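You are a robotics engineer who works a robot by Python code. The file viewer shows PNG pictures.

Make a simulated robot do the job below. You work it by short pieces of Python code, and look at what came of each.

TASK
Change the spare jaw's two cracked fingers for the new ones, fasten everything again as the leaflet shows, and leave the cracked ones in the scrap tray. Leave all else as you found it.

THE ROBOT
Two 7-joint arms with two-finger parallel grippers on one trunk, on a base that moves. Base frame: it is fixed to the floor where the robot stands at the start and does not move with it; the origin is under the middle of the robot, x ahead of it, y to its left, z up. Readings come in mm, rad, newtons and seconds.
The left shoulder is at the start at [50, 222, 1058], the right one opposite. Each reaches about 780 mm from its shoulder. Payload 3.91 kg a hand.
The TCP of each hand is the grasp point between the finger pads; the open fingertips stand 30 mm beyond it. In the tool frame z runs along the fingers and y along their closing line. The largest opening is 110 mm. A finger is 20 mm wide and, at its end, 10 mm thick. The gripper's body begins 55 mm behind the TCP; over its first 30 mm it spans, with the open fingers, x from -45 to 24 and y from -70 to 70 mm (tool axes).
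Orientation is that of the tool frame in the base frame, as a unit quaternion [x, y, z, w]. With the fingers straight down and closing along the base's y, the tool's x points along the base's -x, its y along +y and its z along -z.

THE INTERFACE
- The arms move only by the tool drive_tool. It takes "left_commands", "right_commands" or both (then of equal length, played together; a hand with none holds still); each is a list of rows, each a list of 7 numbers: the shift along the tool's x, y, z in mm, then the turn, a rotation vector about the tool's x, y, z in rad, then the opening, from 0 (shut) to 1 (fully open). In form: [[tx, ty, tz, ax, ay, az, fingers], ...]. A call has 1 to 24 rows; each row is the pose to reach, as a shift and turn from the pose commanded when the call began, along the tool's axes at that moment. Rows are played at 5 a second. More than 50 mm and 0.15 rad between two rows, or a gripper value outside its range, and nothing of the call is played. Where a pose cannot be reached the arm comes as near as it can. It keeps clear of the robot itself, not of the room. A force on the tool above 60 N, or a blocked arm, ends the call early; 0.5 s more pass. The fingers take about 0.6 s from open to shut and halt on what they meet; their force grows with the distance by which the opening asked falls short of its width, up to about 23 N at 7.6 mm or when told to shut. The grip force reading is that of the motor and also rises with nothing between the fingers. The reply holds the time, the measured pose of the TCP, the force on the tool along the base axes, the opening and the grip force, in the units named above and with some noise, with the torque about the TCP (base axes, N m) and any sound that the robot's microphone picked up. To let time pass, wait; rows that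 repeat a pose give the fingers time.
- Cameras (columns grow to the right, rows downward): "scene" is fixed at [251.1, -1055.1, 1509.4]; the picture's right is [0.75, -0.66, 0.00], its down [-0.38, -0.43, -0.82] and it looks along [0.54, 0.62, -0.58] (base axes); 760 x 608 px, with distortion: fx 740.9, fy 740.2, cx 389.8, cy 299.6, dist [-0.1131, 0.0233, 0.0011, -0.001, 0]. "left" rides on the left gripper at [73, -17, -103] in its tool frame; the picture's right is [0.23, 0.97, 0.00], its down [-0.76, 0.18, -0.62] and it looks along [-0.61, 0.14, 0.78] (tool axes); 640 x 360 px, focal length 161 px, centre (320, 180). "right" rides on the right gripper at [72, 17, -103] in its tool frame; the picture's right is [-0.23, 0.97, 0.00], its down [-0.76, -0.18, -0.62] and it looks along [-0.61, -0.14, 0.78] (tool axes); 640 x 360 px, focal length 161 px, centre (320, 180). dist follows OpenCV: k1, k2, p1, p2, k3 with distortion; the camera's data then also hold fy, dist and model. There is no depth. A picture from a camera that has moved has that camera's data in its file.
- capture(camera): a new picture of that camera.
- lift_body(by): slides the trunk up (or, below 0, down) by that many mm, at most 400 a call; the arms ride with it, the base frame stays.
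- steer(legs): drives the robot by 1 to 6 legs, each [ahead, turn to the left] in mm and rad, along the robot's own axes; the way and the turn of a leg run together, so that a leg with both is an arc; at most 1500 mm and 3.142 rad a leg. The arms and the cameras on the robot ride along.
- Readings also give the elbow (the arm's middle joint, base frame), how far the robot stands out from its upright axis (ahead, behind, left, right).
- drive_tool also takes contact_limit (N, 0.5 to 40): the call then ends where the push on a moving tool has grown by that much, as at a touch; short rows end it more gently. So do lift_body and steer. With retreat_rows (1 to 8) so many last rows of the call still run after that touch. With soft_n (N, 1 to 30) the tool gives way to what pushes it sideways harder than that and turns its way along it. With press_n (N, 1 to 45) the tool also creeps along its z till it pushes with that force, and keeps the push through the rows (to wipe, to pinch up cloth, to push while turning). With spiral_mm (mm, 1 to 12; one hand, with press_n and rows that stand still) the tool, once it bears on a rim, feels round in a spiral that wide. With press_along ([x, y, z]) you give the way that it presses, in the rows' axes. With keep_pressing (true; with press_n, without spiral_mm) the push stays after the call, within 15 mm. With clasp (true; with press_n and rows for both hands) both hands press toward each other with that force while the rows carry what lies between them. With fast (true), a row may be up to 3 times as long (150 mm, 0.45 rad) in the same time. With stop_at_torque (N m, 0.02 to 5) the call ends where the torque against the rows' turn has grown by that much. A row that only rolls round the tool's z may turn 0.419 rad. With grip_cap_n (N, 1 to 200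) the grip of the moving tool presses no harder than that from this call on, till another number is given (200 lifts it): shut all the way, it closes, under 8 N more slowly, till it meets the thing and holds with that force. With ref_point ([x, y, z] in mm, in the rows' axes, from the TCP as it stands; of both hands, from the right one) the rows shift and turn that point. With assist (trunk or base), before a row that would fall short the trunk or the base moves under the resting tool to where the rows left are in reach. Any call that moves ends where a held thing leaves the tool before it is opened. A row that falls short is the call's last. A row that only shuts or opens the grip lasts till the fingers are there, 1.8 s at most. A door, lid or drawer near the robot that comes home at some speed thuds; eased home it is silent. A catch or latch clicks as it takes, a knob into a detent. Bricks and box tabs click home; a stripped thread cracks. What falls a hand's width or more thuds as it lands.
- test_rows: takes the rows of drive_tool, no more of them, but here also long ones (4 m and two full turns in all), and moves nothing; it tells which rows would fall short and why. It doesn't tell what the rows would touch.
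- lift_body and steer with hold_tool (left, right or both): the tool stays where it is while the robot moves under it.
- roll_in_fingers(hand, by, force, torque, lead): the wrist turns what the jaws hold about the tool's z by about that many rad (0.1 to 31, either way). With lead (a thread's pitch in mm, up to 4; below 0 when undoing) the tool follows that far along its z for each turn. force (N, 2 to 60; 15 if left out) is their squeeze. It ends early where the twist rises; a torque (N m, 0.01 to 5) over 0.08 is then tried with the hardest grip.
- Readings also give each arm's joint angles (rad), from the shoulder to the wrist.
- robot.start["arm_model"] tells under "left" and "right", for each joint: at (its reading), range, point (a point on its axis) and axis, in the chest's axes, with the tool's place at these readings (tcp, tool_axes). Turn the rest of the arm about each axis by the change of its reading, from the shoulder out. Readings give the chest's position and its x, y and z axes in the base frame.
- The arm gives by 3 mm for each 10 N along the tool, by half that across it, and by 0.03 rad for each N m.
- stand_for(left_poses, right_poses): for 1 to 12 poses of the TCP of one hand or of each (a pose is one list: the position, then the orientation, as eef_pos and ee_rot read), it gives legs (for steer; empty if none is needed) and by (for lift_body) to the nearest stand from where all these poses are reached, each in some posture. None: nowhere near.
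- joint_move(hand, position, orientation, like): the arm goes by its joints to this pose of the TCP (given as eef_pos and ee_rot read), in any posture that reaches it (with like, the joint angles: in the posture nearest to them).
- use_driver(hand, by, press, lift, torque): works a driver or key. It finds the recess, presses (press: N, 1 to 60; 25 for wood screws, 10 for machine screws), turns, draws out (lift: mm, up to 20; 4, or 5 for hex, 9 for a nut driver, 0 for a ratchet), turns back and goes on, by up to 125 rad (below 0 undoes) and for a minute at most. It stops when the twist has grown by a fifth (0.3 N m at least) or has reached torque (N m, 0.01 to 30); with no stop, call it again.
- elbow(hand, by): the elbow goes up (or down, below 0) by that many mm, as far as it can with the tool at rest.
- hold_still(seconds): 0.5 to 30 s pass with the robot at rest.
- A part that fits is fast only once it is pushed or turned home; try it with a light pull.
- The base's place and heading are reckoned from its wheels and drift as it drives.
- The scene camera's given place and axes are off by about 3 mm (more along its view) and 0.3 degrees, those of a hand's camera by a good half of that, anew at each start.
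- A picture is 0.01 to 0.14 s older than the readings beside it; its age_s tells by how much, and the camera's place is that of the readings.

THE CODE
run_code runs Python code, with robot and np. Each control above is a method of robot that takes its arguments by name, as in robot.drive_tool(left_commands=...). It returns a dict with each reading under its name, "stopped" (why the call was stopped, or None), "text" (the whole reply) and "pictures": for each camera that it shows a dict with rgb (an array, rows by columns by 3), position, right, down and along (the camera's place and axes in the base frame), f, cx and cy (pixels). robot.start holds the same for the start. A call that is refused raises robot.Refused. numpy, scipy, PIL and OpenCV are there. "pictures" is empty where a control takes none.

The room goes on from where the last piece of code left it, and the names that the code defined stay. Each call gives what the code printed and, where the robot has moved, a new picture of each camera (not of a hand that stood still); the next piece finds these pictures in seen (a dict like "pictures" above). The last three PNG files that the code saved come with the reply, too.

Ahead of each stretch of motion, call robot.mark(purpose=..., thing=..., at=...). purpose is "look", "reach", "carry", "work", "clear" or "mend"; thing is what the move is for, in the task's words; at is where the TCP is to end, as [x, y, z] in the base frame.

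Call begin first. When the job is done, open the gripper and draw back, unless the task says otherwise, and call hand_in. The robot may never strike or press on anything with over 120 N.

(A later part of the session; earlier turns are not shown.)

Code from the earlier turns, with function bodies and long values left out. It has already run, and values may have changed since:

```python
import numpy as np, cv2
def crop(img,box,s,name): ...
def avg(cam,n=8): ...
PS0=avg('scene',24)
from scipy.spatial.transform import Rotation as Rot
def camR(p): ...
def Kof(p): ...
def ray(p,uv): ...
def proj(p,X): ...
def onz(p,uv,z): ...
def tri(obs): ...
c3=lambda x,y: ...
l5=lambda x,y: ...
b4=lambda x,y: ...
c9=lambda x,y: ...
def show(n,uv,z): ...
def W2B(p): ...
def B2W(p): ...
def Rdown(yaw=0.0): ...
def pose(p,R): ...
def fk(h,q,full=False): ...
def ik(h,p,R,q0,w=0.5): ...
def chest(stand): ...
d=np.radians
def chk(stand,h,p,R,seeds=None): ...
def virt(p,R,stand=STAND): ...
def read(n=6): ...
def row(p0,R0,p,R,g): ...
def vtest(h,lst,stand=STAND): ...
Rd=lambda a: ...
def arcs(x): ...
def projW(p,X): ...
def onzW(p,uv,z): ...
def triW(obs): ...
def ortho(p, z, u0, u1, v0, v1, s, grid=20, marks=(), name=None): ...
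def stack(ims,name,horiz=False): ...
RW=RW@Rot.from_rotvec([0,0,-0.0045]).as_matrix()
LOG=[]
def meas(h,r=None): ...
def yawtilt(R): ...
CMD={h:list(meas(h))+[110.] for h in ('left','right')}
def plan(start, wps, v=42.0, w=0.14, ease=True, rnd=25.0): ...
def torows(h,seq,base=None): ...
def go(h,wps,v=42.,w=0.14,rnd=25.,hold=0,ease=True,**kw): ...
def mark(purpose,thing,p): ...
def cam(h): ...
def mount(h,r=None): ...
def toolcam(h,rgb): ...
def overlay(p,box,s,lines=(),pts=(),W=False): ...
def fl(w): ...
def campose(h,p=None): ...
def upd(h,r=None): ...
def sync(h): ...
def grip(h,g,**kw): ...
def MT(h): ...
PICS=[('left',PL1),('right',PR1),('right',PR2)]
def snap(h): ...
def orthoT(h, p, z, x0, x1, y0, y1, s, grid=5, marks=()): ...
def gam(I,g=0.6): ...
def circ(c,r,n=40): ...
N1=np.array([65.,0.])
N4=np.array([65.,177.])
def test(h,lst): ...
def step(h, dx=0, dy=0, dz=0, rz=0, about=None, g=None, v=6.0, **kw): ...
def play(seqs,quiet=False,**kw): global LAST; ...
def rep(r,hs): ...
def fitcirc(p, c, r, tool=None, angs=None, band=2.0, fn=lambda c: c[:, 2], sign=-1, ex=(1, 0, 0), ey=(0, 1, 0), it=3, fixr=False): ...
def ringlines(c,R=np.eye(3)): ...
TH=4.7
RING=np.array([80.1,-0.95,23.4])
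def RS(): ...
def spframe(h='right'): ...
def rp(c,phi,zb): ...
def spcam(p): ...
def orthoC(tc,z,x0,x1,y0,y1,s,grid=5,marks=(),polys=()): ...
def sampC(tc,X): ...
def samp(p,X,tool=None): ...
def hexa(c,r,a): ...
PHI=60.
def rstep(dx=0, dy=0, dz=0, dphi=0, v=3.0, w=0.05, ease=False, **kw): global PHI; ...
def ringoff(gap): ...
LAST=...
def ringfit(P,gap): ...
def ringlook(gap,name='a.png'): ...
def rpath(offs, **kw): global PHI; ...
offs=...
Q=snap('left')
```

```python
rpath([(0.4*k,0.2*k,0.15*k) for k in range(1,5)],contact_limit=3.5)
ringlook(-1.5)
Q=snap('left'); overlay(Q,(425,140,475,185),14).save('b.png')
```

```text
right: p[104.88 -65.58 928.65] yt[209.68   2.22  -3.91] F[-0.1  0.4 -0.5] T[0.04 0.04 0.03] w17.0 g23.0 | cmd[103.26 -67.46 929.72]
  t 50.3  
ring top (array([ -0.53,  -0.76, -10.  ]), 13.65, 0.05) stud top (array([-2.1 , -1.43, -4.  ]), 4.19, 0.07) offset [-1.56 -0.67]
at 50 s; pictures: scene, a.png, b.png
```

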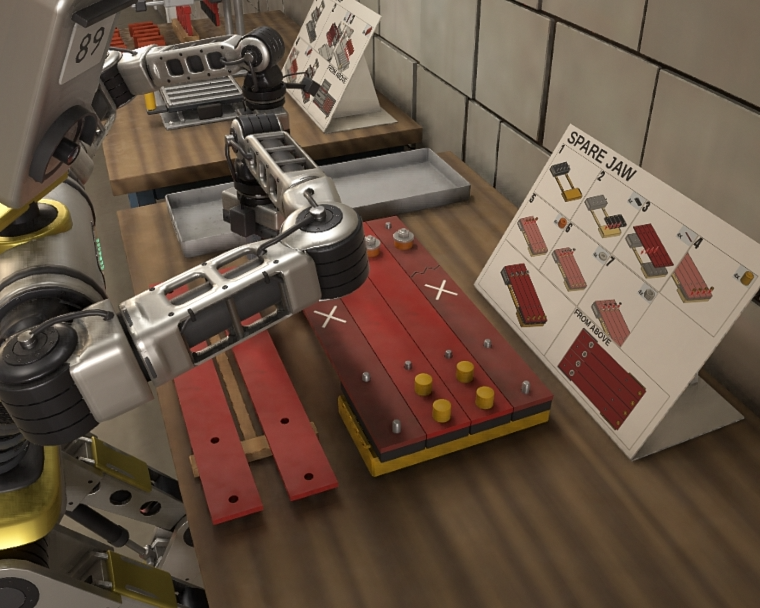

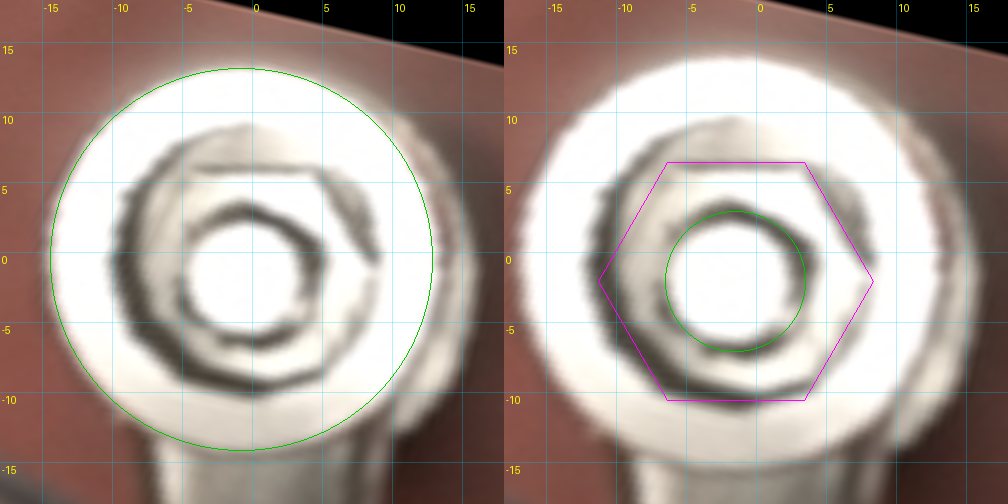

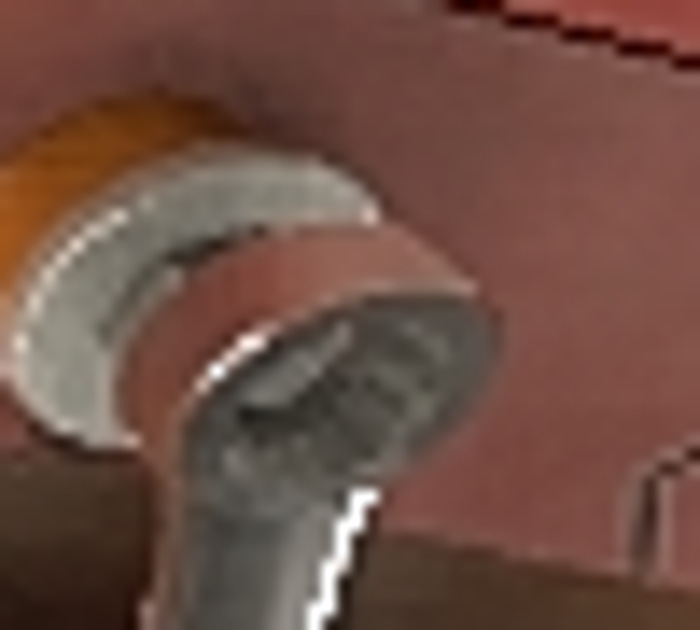

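```python
for r in LOG[-10:]:
    q=np.array(r['right_joint angles']); T,Ax=fk('right',q); C=np.array(r['chest axes']); 
    print(r['time'],q.round(3).tolist(),B2W(r['chest position']),'rd',meas('right',r)[0],'fk',B2W(np.array(r['chest position'])+C.T@T))
Pt=[p for h,p in PICS if h=='right']
print(len(Pt))
ims=[]
for pp,z in ((Pt[4],57),(Pt[5],20.5)):
    I=orthoT('right',pp,z,65,95,-15,25,22,grid=0)[0]; ims.append(I)
I=ortho(PS0,830,645,680,142,177,19,0)[0]
stack(ims,'a.png',True); I.save('b.png')
crop(PS0['rgb'],(585,535,625,570),22,'c.png')
```

```text
37.5 [1.525, 1.161, -1.578, 1.408, -1.583, 1.524, 0.387] [ 218.86 -392.88 1061.  ] rd [654.84  77.31 850.4 ] fk [654.19  78.26 849.5 ]
41.4 [1.745, -0.098, -1.496, 1.58, -1.401, 1.625, 1.173] [ 219.62 -393.26 1058.2 ] rd [102.67 -69.47 942.6 ] fk [103.81 -67.75 939.92]
42.0 [1.74, -0.087, -1.501, 1.6, -1.407, 1.62, 1.18] [ 219.43 -393.32 1058.2 ] rd [108.02 -69.34 937.3 ] fk [107.   -68.82 936.68]
43.7 [1.726, -0.086, -1.517, 1.606, -1.424, 1.602, 1.183] [ 219.56 -393.38 1058.2 ] rd [107.98 -69.25 927.9 ] fk [106.5  -68.15 927.81]
44.6 [1.723, -0.119, -1.503, 1.508, -1.351, 1.665, 1.126] [ 219.43 -393.32 1058.2 ] rd [105.63 -66.35 935.  ] fk [105.1  -66.38 934.25]
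45.2 [1.723, -0.117, -1.503, 1.517, -1.351, 1.665, 1.133] [ 219.56 -393.38 1058.2 ] rd [105.67 -68.35 934.8 ] fk [106.07 -68.15 934.02]
46.7 [1.721, -0.122, -1.504, 1.506, -1.354, 1.663, 1.129] [ 219.56 -393.38 1058.2 ] rd [104.72 -68.67 933.7 ] fk [104.13 -66.54 933.32]
48.7 [1.719, -0.119, -1.508, 1.517, -1.358, 1.658, 1.133] [ 219.59 -393.48 1058.2 ] rd [105.57 -67.75 931.6 ] fk [104.99 -67.87 931.24]
49.0 [1.719, -0.119, -1.508, 1.517, -1.358, 1.658, 1.133] [ 219.59 -393.48 1058.2 ] rd [105.57 -67.75 931.5 ] fk [104.99 -67.87 931.24]
50.3 [1.716, -0.117, -1.511, 1.51, -1.361, 1.656, 1.124] [ 219.53 -393.29 1058.2 ] rd [104.23 -65.67 928.8 ] fk [105.26 -64.82 929.77]
17
at 50 s; pictures: a.png, b.png, c.png
```

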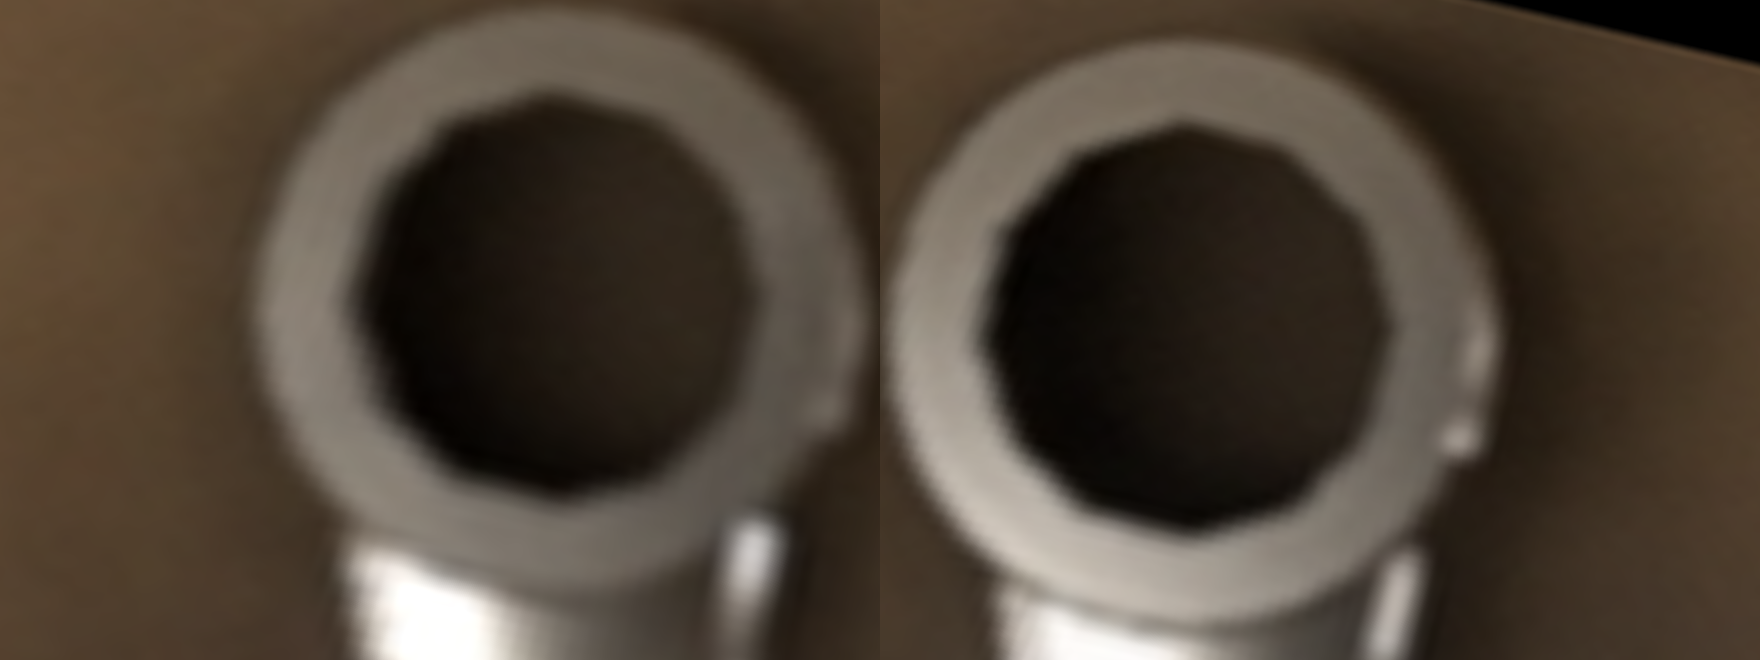

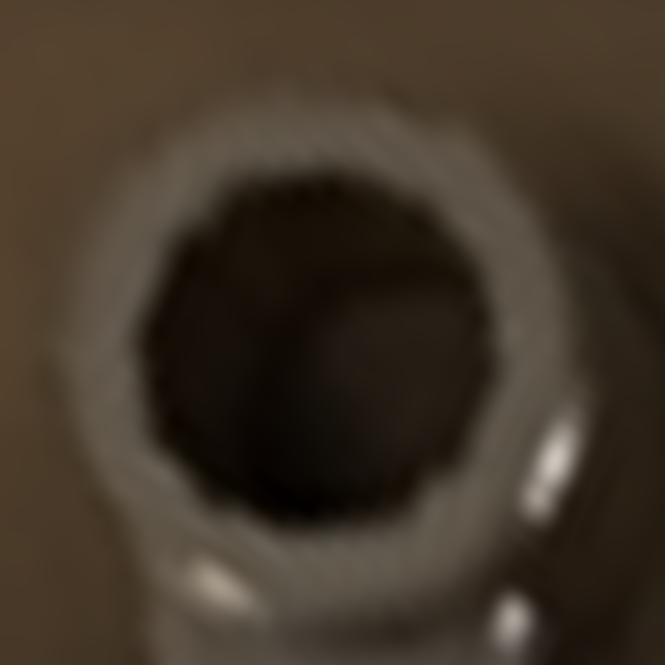

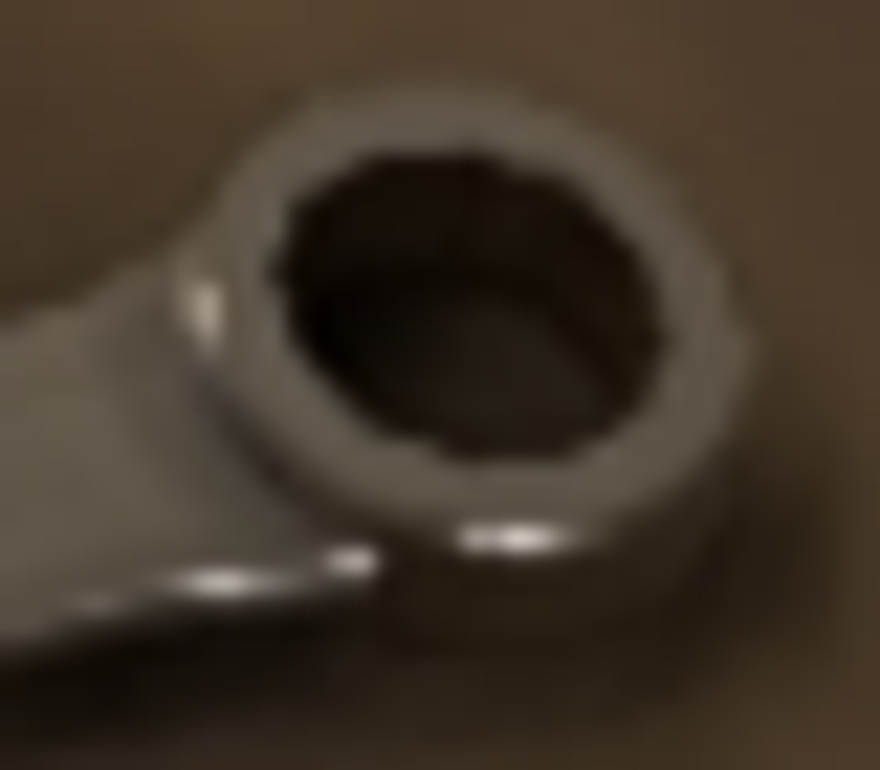

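```python
def setTH(t):
    global TH,RING
    TH=t; RING=np.array([80*np.cos(d(t))+5*np.sin(d(t))-0.1,-1.0,25+5*np.cos(d(t))-80*np.sin(d(t))])
setTH(8.0)
def rp(c,phi,zb,al=0):
    R=Rd(270-phi)@Rot.from_rotvec([0,d(al),0]).as_matrix()@RS().T; return np.array([c[0],c[1],zb])-R@RING,R
CMD['right'][0]=(campose('right')[0]+meas('right')[0])/2; CMD['right'][1]=campose('right')[1]
c=CMD['right'][0]+CMD['right'][1]@RING; nut=c+Rd(210)@np.array([-1.5,-0.9,0]); print(c,nut)
N1=nut[:2].copy(); ZN=c[2]
def rgo(lst,v=6.,w=0.1,**kw):
    # lst of (centre,phi,zb,al), interpolated about the ring
    p,R=CMD['right'][0],CMD['right'][1]; seq=[]
    for a in lst:
        p2,R2=rp(*a); c1,c2=p+R@RING,p2+R2@RING; rv=Rot.from_matrix(R2@R.T).as_rotvec()
        n=max(1,int(np.ceil(max(np.linalg.norm(c2-c1)/v,np.linalg.norm(rv)/w)-1e-9)))
        for k in np.arange(1,n+1)/n:
            Rk=Rot.from_rotvec(rv*k).as_matrix()@R; seq.append((c1+(c2-c1)*k-Rk@RING,Rk,0))
        p,R=p2,R2
    return play({'right':seq},**kw)
mark('mend','spanner',rp(N1,30,ZN+3,8)[0])
back=N1+Rd(240)[:2,0]*-1.0
rgo([(c[:2],60,ZN+4,4),(back,30,ZN+3.5,8)])
ringlook(3.5)
Q=snap('left'); overlay(Q,(415,135,495,200),10).save('b.png')
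```

```text
[ 65.34   1.77 903.62] [ 65.31   0.02 903.62]
right: p[137.35 -38.58 927.96] yt[240.22   0.2   -0.25] F[-0.3  0.5 -2.3] T[-0.01  0.02 -0.01] w17.0 g23.0 | cmd[135.8  -39.52 925.94]
  t 52.2  
ring top (array([ -0.07,   0.22, -10.  ]), 13.25, 0.03) stud top (array([0.85, 0.52, 1.  ]), 4.12, 0.07) offset [0.93 0.3 ]
at 52 s; pictures: scene, right, a.png, b.png
```

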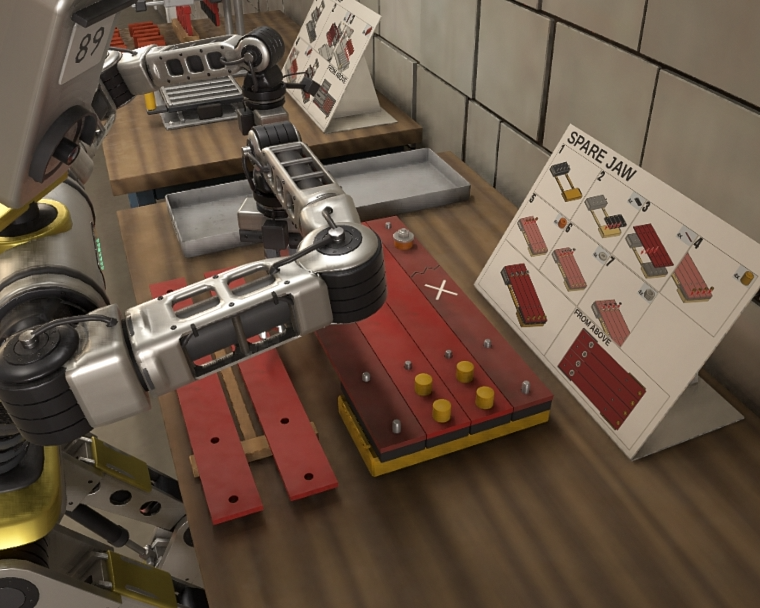

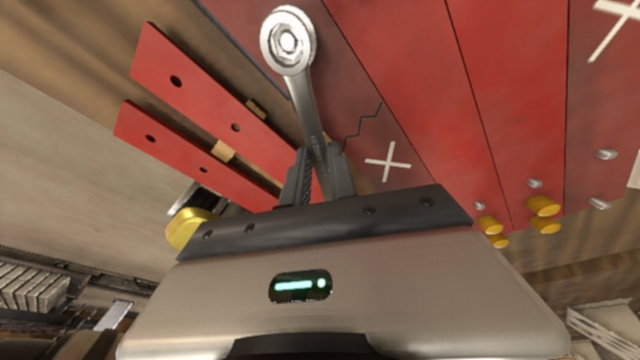

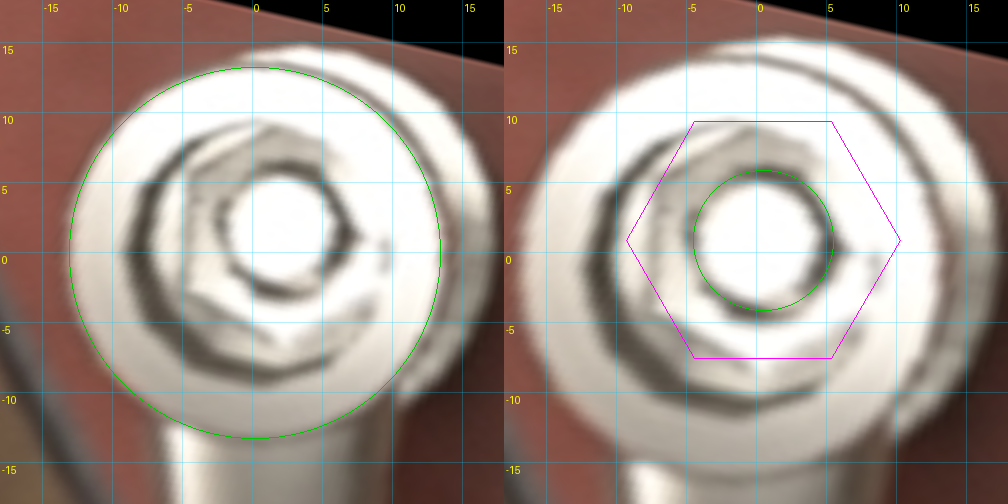

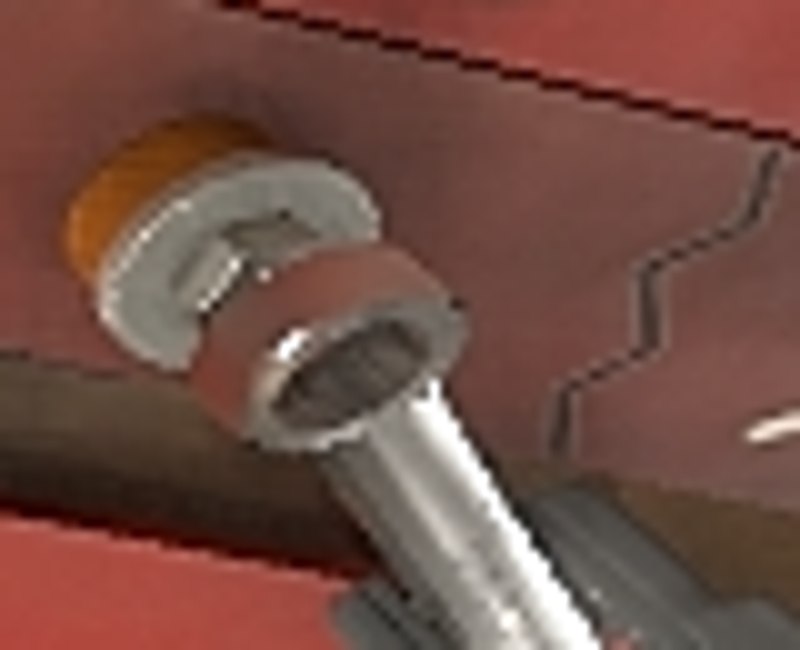

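```python
def rmove(dx=0,dy=0,dz=0,n=1,**kw):
    # horizontal along/across the shank, dz straight down
    p,R=CMD['right'][0],CMD['right'][1]; Rl=Rd(yawtilt(R@RS())[0])
    return play({'right':[(p+Rl@np.array([dx,dy,dz])*k,R,0) for k in np.arange(1,n+1)/n]},**kw)
mark('work','nut of the near cracked finger',rp(N1,30,897)[0])
rmove(0,0,5.0,3)
ringlook(-0.5)
Q=snap('left'); overlay(Q,(415,135,495,200),10).save('b.png')
```

```text
right: p[135.71 -39.51 923.25] yt[239.99   0.29  -0.26] F[ 0.2 -1.2 -1.5] T[0.01 0.01 0.  ] w17.0 g23.0 | cmd[135.8  -39.52 920.94]
  t 53.2  
ring top (array([ -0.07,   0.18, -10.  ]), 13.22, 0.02) stud top (array([ 0.6 ,  0.36, -3.  ]), 4.14, 0.08) offset [0.66 0.18]
at 53 s; pictures: scene, right, a.png, b.png
```

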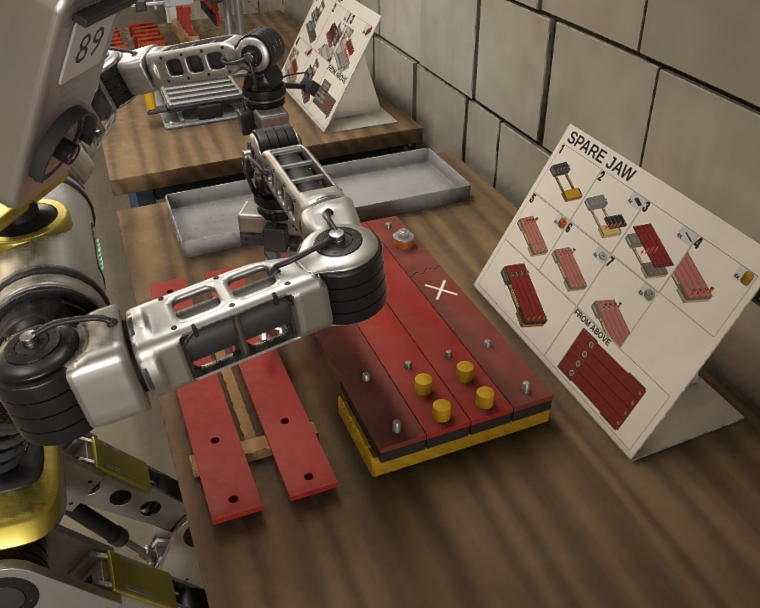

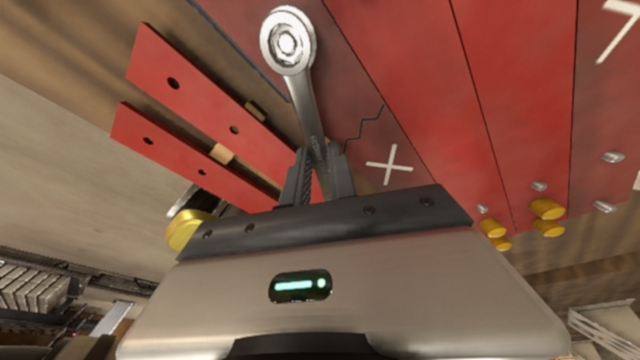

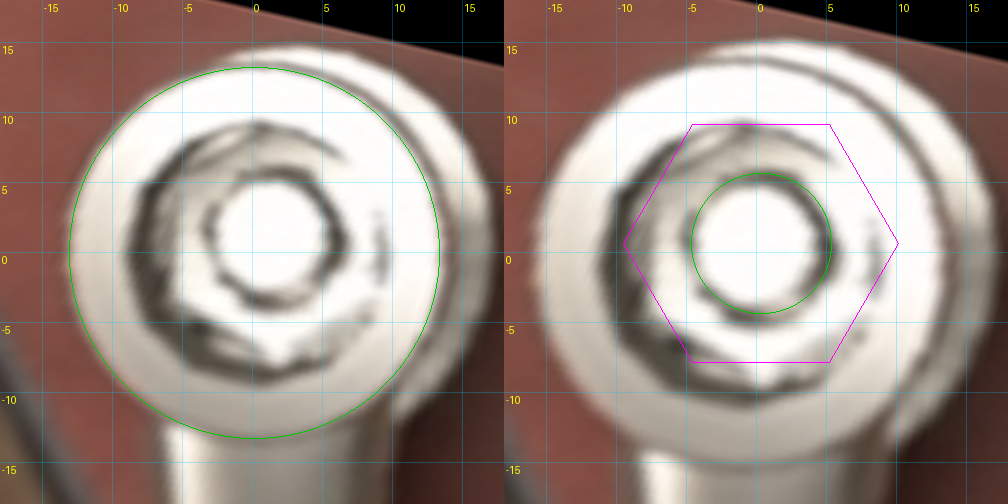

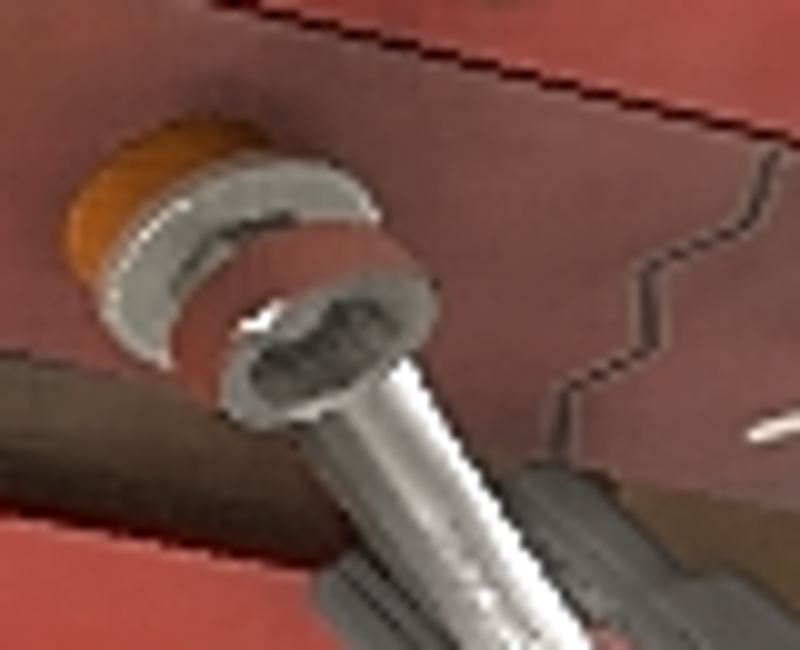

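```python
rmove(1.0,0.1,1.6,2,contact_limit=4)
ringlook(-2)
Q=snap('left'); overlay(Q,(415,135,495,200),10).save('b.png')
```

```text
right: p[135.39 -39.09 920.5 ] yt[240.07   0.25  -0.18] F[ 0.1  0.8 -1.4] T[ 0.03 -0.01 -0.01] w17.0 g23.0 | cmd[134.98 -38.93 919.34]
  t 53.9  
ring top (array([ -0.06,   0.2 , -10.  ]), 13.24, 0.03) stud top (array([ 0.53,  0.17, -4.5 ]), 4.09, 0.08) offset [ 0.59 -0.03]
at 54 s; pictures: scene, a.png, b.png
```

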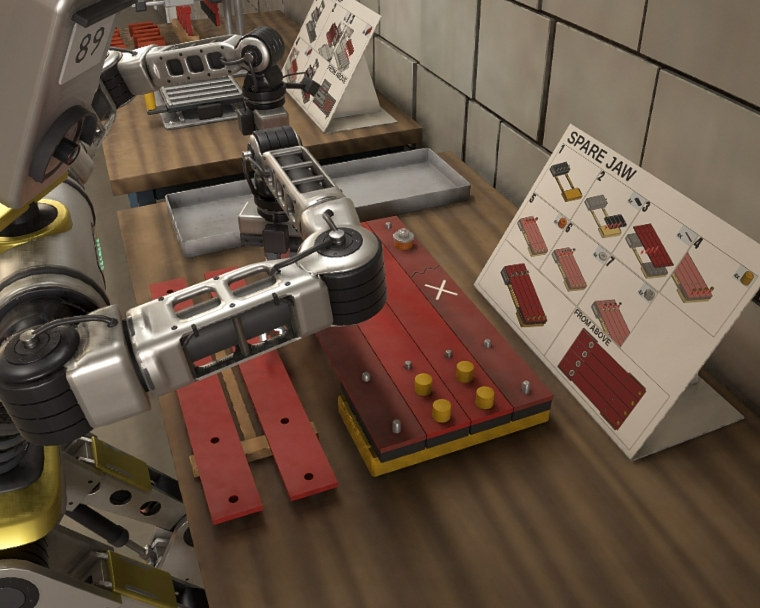

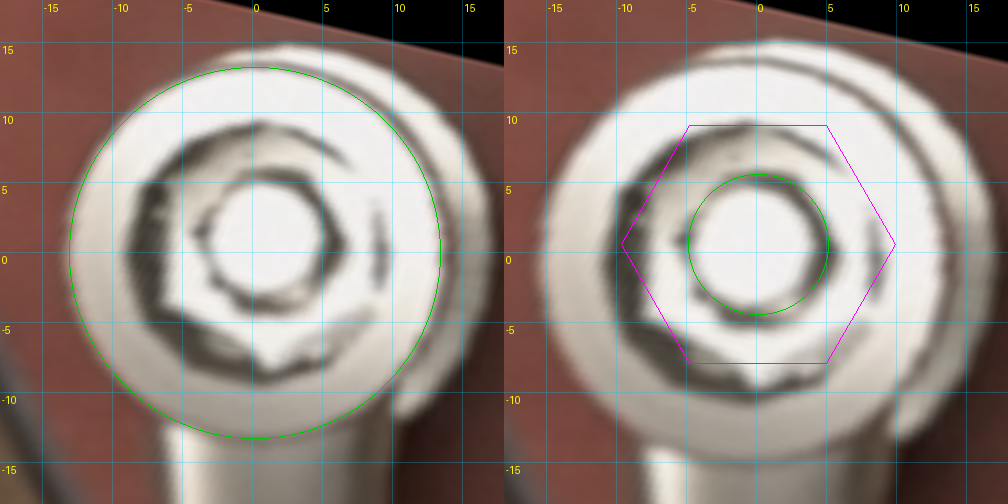

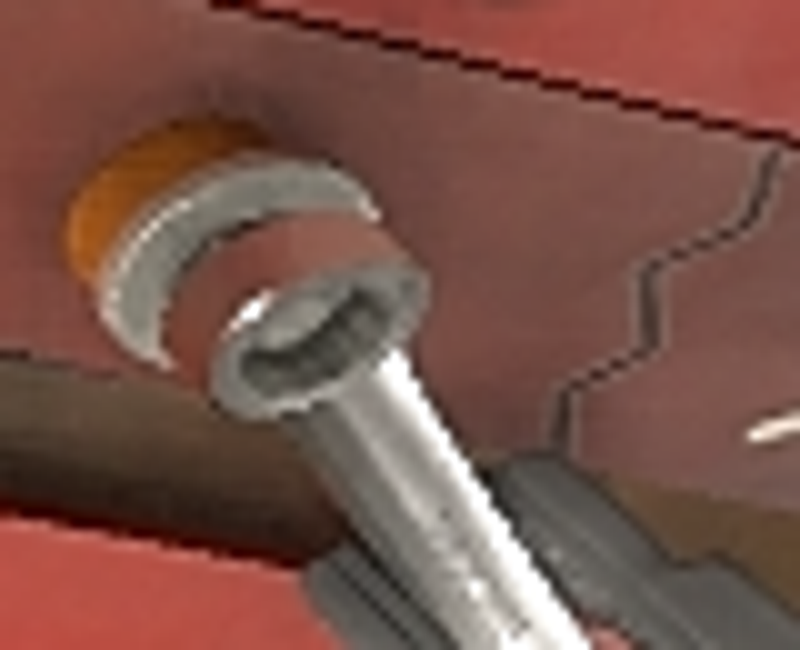

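```python
c=CMD['right'][0]+CMD['right'][1]@RING; print(c)
rgo([(c[:2],30,c[2]-1.5,3),(c[:2],30,c[2]-4.0,0)],w=0.035,v=1.5,contact_limit=8)
ringlook(-7)
Q=snap('left'); overlay(Q,(415,135,495,200),10).save('b.png')
```

```text
[ 65.36   0.11 900.52]
right: p[132.24 -37.3  927.45] yt[240.     7.27  -4.  ] F[-0.1 -0.3 -1. ] T[0.02 0.04 0.02] w17.0 g23.5 | cmd[132.04 -37.24 926.26]
  t 55.3  
ring top (array([ -0.21,  -0.03, -10.  ]), 13.02, 0.05) stud top (array([-0.38,  0.4 , -9.5 ]), 4.07, 0.08) offset [-0.17  0.43]
at 55 s; pictures: scene, right, a.png, b.png
```

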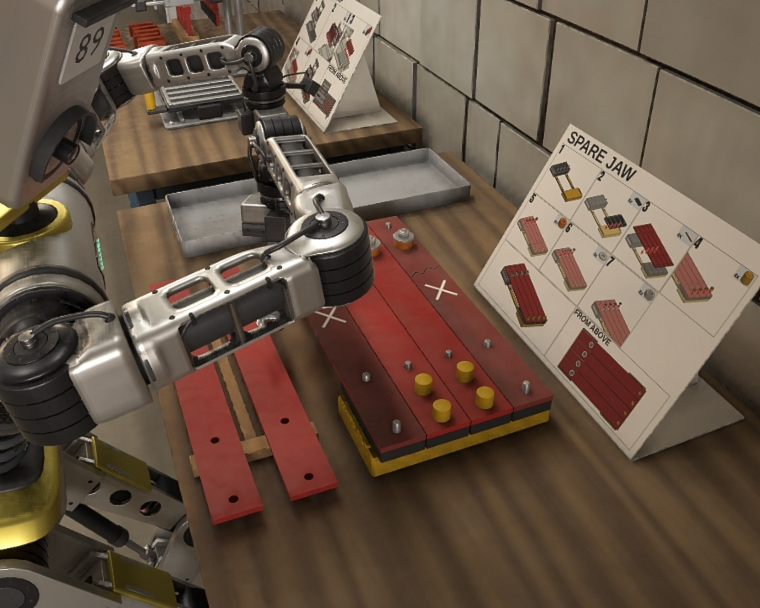

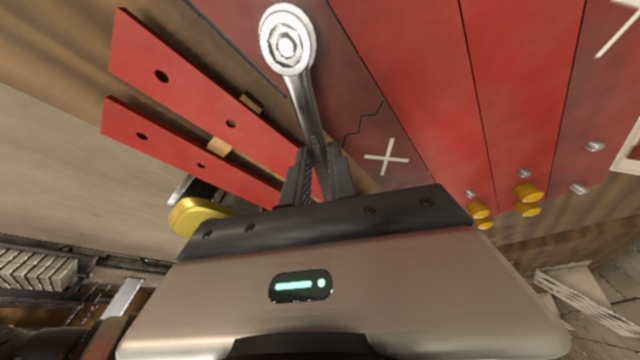

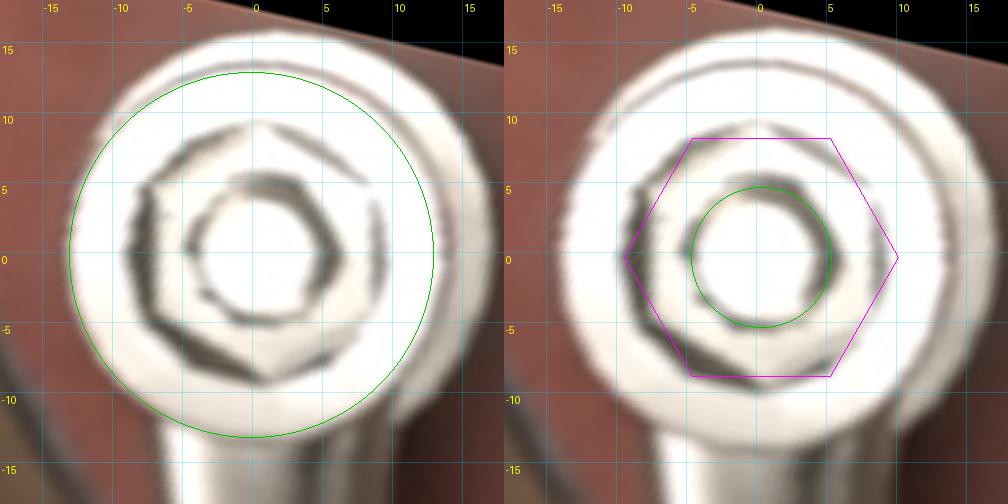

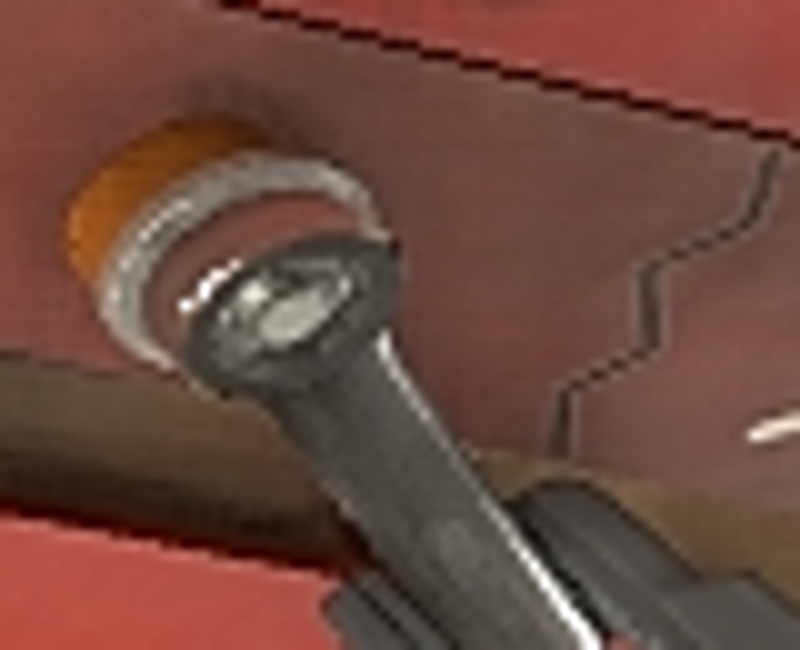

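```python
def nutT(r=None):
    r=r or LAST; F=RW.T@np.array(r['right_force']); T=RW.T@np.array(r['right_ft_torque']); a=CMD['right'][1]@RING/1000
    return round(float((T-np.cross(a,F))[2]),2),round(yawtilt(campose('right')[1]@RS())[0],1)
c=CMD['right'][0]+CMD['right'][1]@RING
print(test('right',[rp(c[:2],f,c[2]) for f in (20,10,0,-10,-20,-30)]))
print(test('right',[rp(c[:2],30,915)]+[rp(N4,f,900,al) for f,al in ((30,8),(30,4),(30,0),(20,0),(10,0))]))
for k in range(3):
    r=rstep(dphi=-5,w=0.045,contact_limit=25); print('nut torque, yaw',nutT())
    if r['stopped']: break
ringlook(-7)
Q=snap('left'); overlay(Q,(415,135,495,200),10).save('b.png')
```

```text
every row is in reach
right hand would fall short: row 4, 5, 6 (row 4: joint 2 at its end (1 is at the shoulder); short by 7.0 mm and 0.07 rad; no clear posture reaches the last pose from here; it does with the base 100.0 mm ahead and 0.0 to the left; it does with the tool turned by [0.157, -0.506, 0.052] rad about the base axes; with assist the robot looks for a place from which the rows are in reach)
right: p[135.63 -32.09 927.66] yt[244.67   7.69  -3.48] F[ 3.3 -2.3 -1.2] T[ 0.05  0.01 -0.14] w17.0 g22.5 | cmd[135.04 -31.28 926.26]
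  t 56.1  
nut torque, yaw (-0.2, np.float64(244.7))
right: p[137.97 -25.15 927.62] yt[250.07   7.89  -2.92] F[ 2.5 -2.5 -0.5] T[-0.    0.04 -0.05] w17.0 g22.9 | cmd[137.51 -25.09 926.26]
  t 56.9  
nut torque, yaw (-0.17, np.float64(250.1))
right: p[140.1  -18.12 927.75] yt[255.1    8.19  -2.45] F[ 1.4 -1.1 -2. ] T[-0.07 -0.04 -0.02] w17.0 g23.4 | cmd[139.43 -18.7  926.26]
  t 57.6  
nut torque, yaw (-0.07, np.float64(255.1))
ring top (array([ -0.31,   0.22, -10.  ]), 12.94, 0.04) stud top (array([-0.38,  0.59, -9.5 ]), 4.04, 0.07) offset [-0.07  0.37]
at 58 s; pictures: scene, right, a.png, b.png
```

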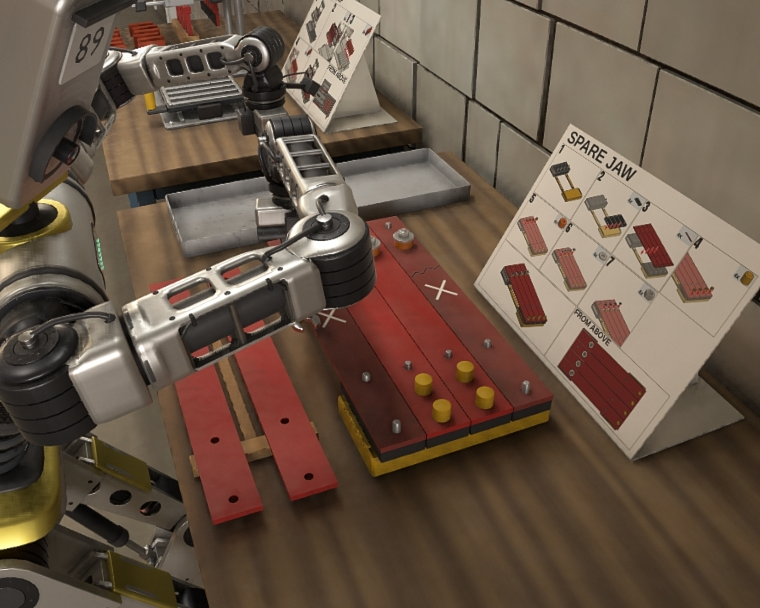

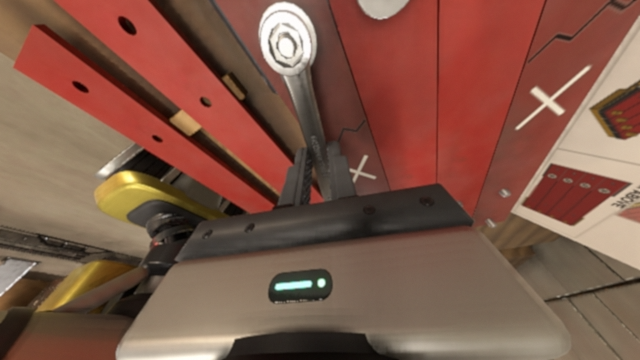

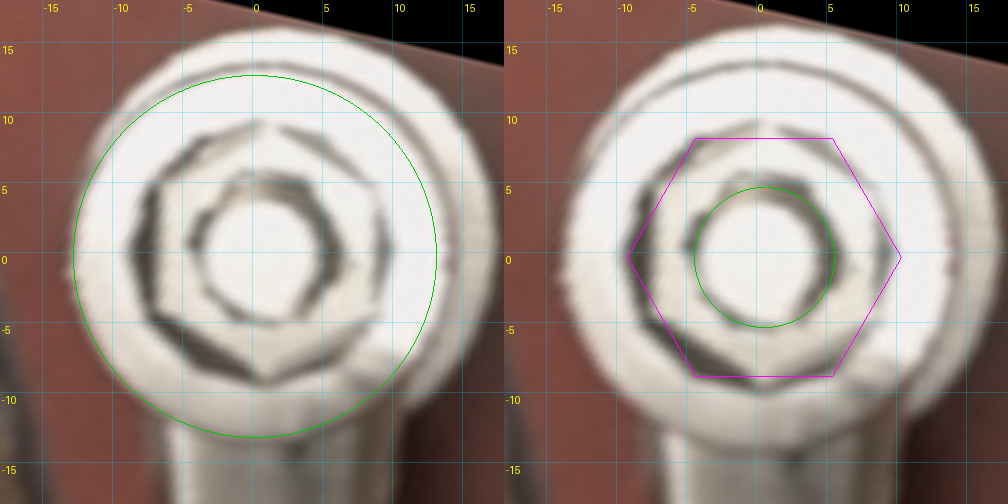

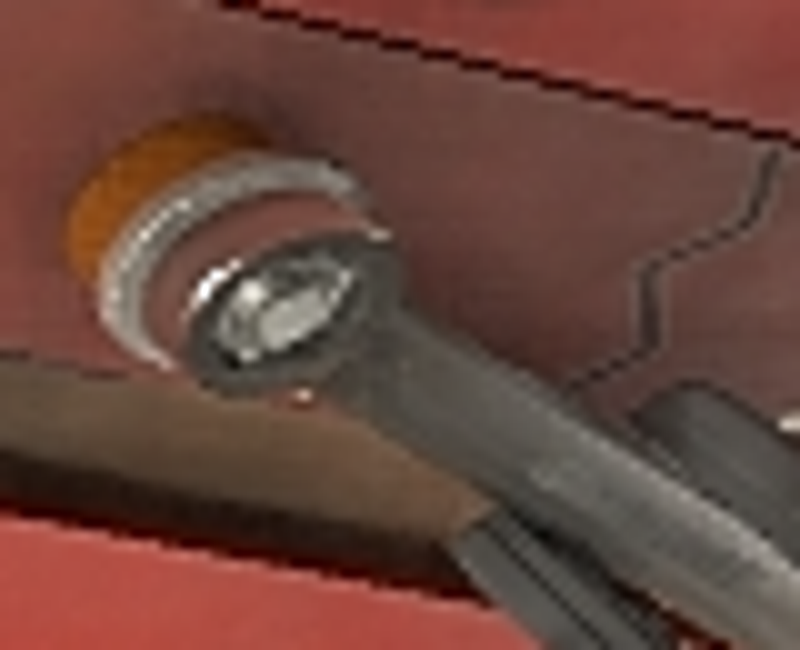

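```python
r=rstep(dphi=-22,w=0.1,contact_limit=15); print(nutT())
c=CMD['right'][0]+CMD['right'][1]@RING
mark('clear','nut of the near cracked finger',CMD['right'][0]+[0,0,20])
rmove(0,0,-20,4)
ringlook(11)
for al in (8,5,12):
  for f in (30,20,15,10):
    print(al,f,test('right',[rp(c[:2],20,925,8),rp(N4,30,915,al),rp(N4,f,901,al)])[:110])
```

```text
right: p[141.92  10.61 926.98] yt[277.02   8.24   1.01] F[ 4.9 -0.1 -2. ] T[ 0.01 -0.1   0.01] w17.0 g22.9 | cmd[141.09  10.41 926.26]
  t 59.2  
(-0.05, np.float64(277.0))
right: p[140.2   10.3  946.94] yt[276.89   8.     0.98] F[-0.6  0.5 -1.7] T[-0.    0.04  0.02] w17.0 g23.0 | cmd[141.09  10.41 946.26]
  t 60.4  
ring top (array([ -0.2 ,   0.55, -10.  ]), 13.37, 0.04) stud top (array([-2.2,  0.8,  8.5]), 4.0, 0.08) offset [-2.    0.26]
8 30 every row is in reach
8 20 every row is in reach
8 15 every row is in reach
8 10 right hand would fall short: row 3 (row 3: joint 2 at its end (1 is at the shoulder); short by 6.0 mm and 0.05
5 30 every row is in reach
5 20 right hand would fall short: row 3 (row 3: joint 2 at its end (1 is at the shoulder); short by 11.0 mm and 0.0
5 15 right hand would fall short: row 3 (row 3: joint 2 at its end (1 is at the shoulder); short by 20.0 mm and 0.1
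5 10 right hand would fall short: row 3 (row 3: joint 2 at its end (1 is at the shoulder); short by 27.0 mm and 0.2
12 30 every row is in reach
12 20 every row is in reach
12 15 every row is in reach
12 10 every row is in reach
at 60 s; pictures: scene, right, a.png
```

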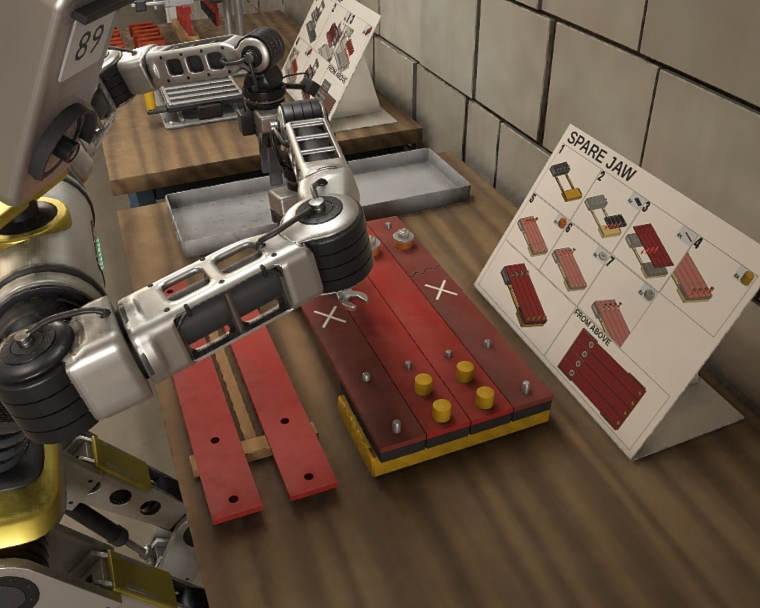

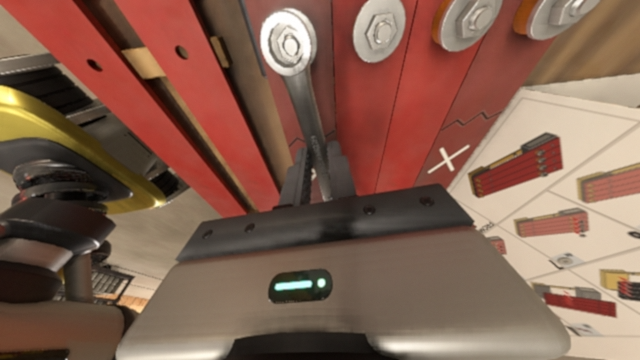

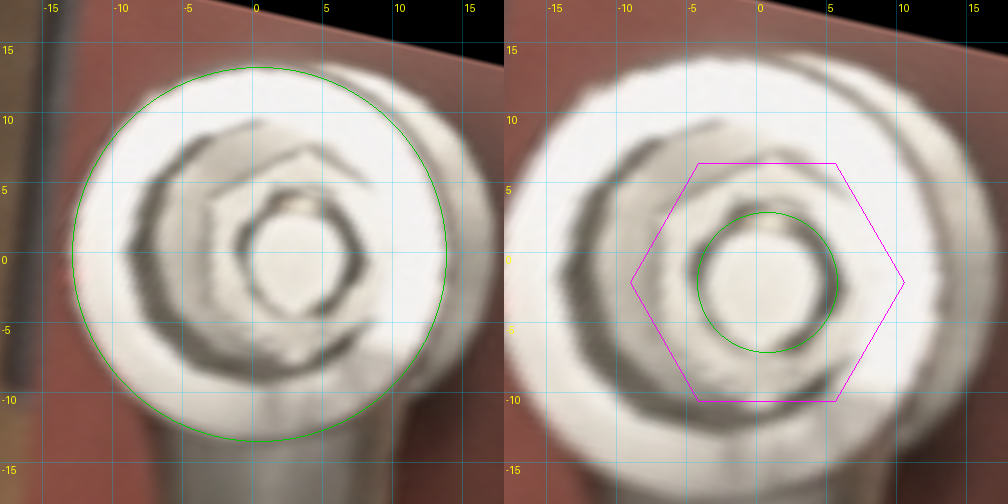

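```python
N4=N1+[0,177]
back=N4-1.0*Rd(240)[:2,0]
mark('carry','spanner',rp(N4,30,901,8)[0])
rgo([(N1+[0,60],5,925,3),(N4-[0,25],27,922,7),(back,30,909,8)],v=30,w=0.13)
def ringlook(gap,name='a.png',ang=0):
    P=snap('right'); tc,rc,sc=ringfit(P,gap)
    print('ring top',rc,'stud top',sc,'offset',sc[0][:2]-np.array([-0.1,0.3]))
    stack([orthoC(tc,-10,-18,18,-18,18,14,marks=[(*rc[0][:2],rc[1])]),orthoC(tc,gap,-18,18,-18,18,14,marks=[(*sc[0][:2],5)],polys=[hexa(sc[0],9.8,ang)])],name,True)
    return rc,sc
ringlook(4.5);
```

```text
right: p[136.77 137.17 928.52] yt[239.94   0.29  -0.07] F[ 0.5 -0.  -0.5] T[0.04 0.04 0.02] w17.0 g23.4 | cmd[135.8  137.48 927.82]
  t 62.5  
ring top (array([ -0.14,   0.38, -10.  ]), 13.3, 0.04) stud top (array([0.11, 0.74, 2.  ]), 4.12, 0.01) offset [0.21 0.44]
at 62 s; pictures: scene, right, a.png
```

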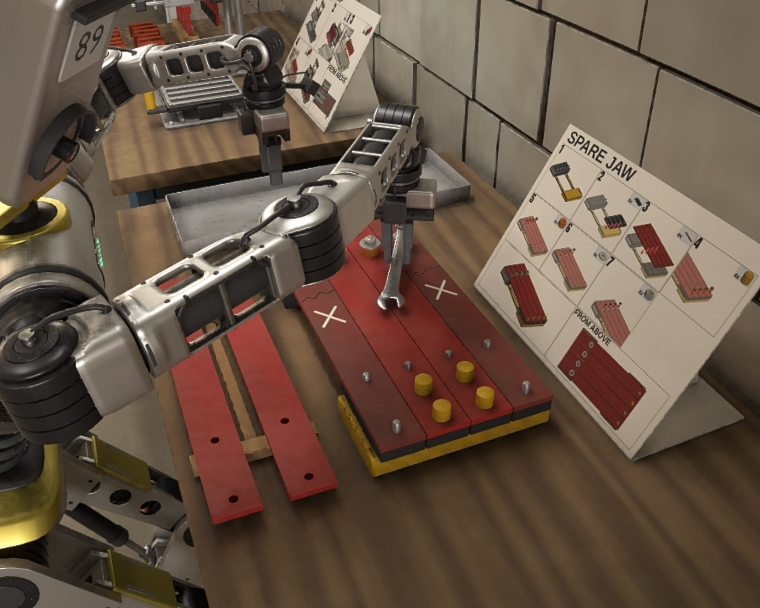

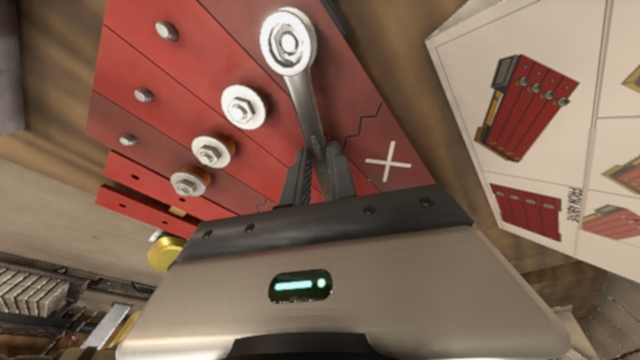

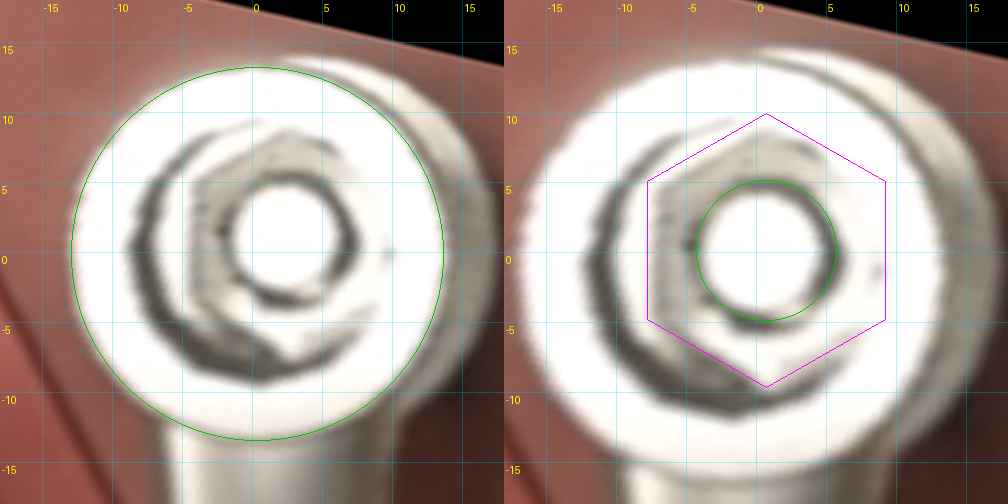

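```python
mark('work','nut of the far cracked finger',rp(N4,30,900,6)[0])
rmove(0,0.3,5.3,3)
ringlook(-0.5);
```

```text
right: p[136.05 137.57 923.51] yt[240.07   0.23   0.  ] F[-0.7 -0.7 -1.1] T[0.   0.   0.02] w17.0 g23.5 | cmd[135.95 137.74 922.52]
  t 63.4  
ring top (array([ -0.15,   0.4 , -10.  ]), 13.32, 0.05) stud top (array([ 0.21,  0.8 , -3.  ]), 4.06, 0.07) offset [0.31 0.5 ]
at 63 s; pictures: scene, right, a.png
```

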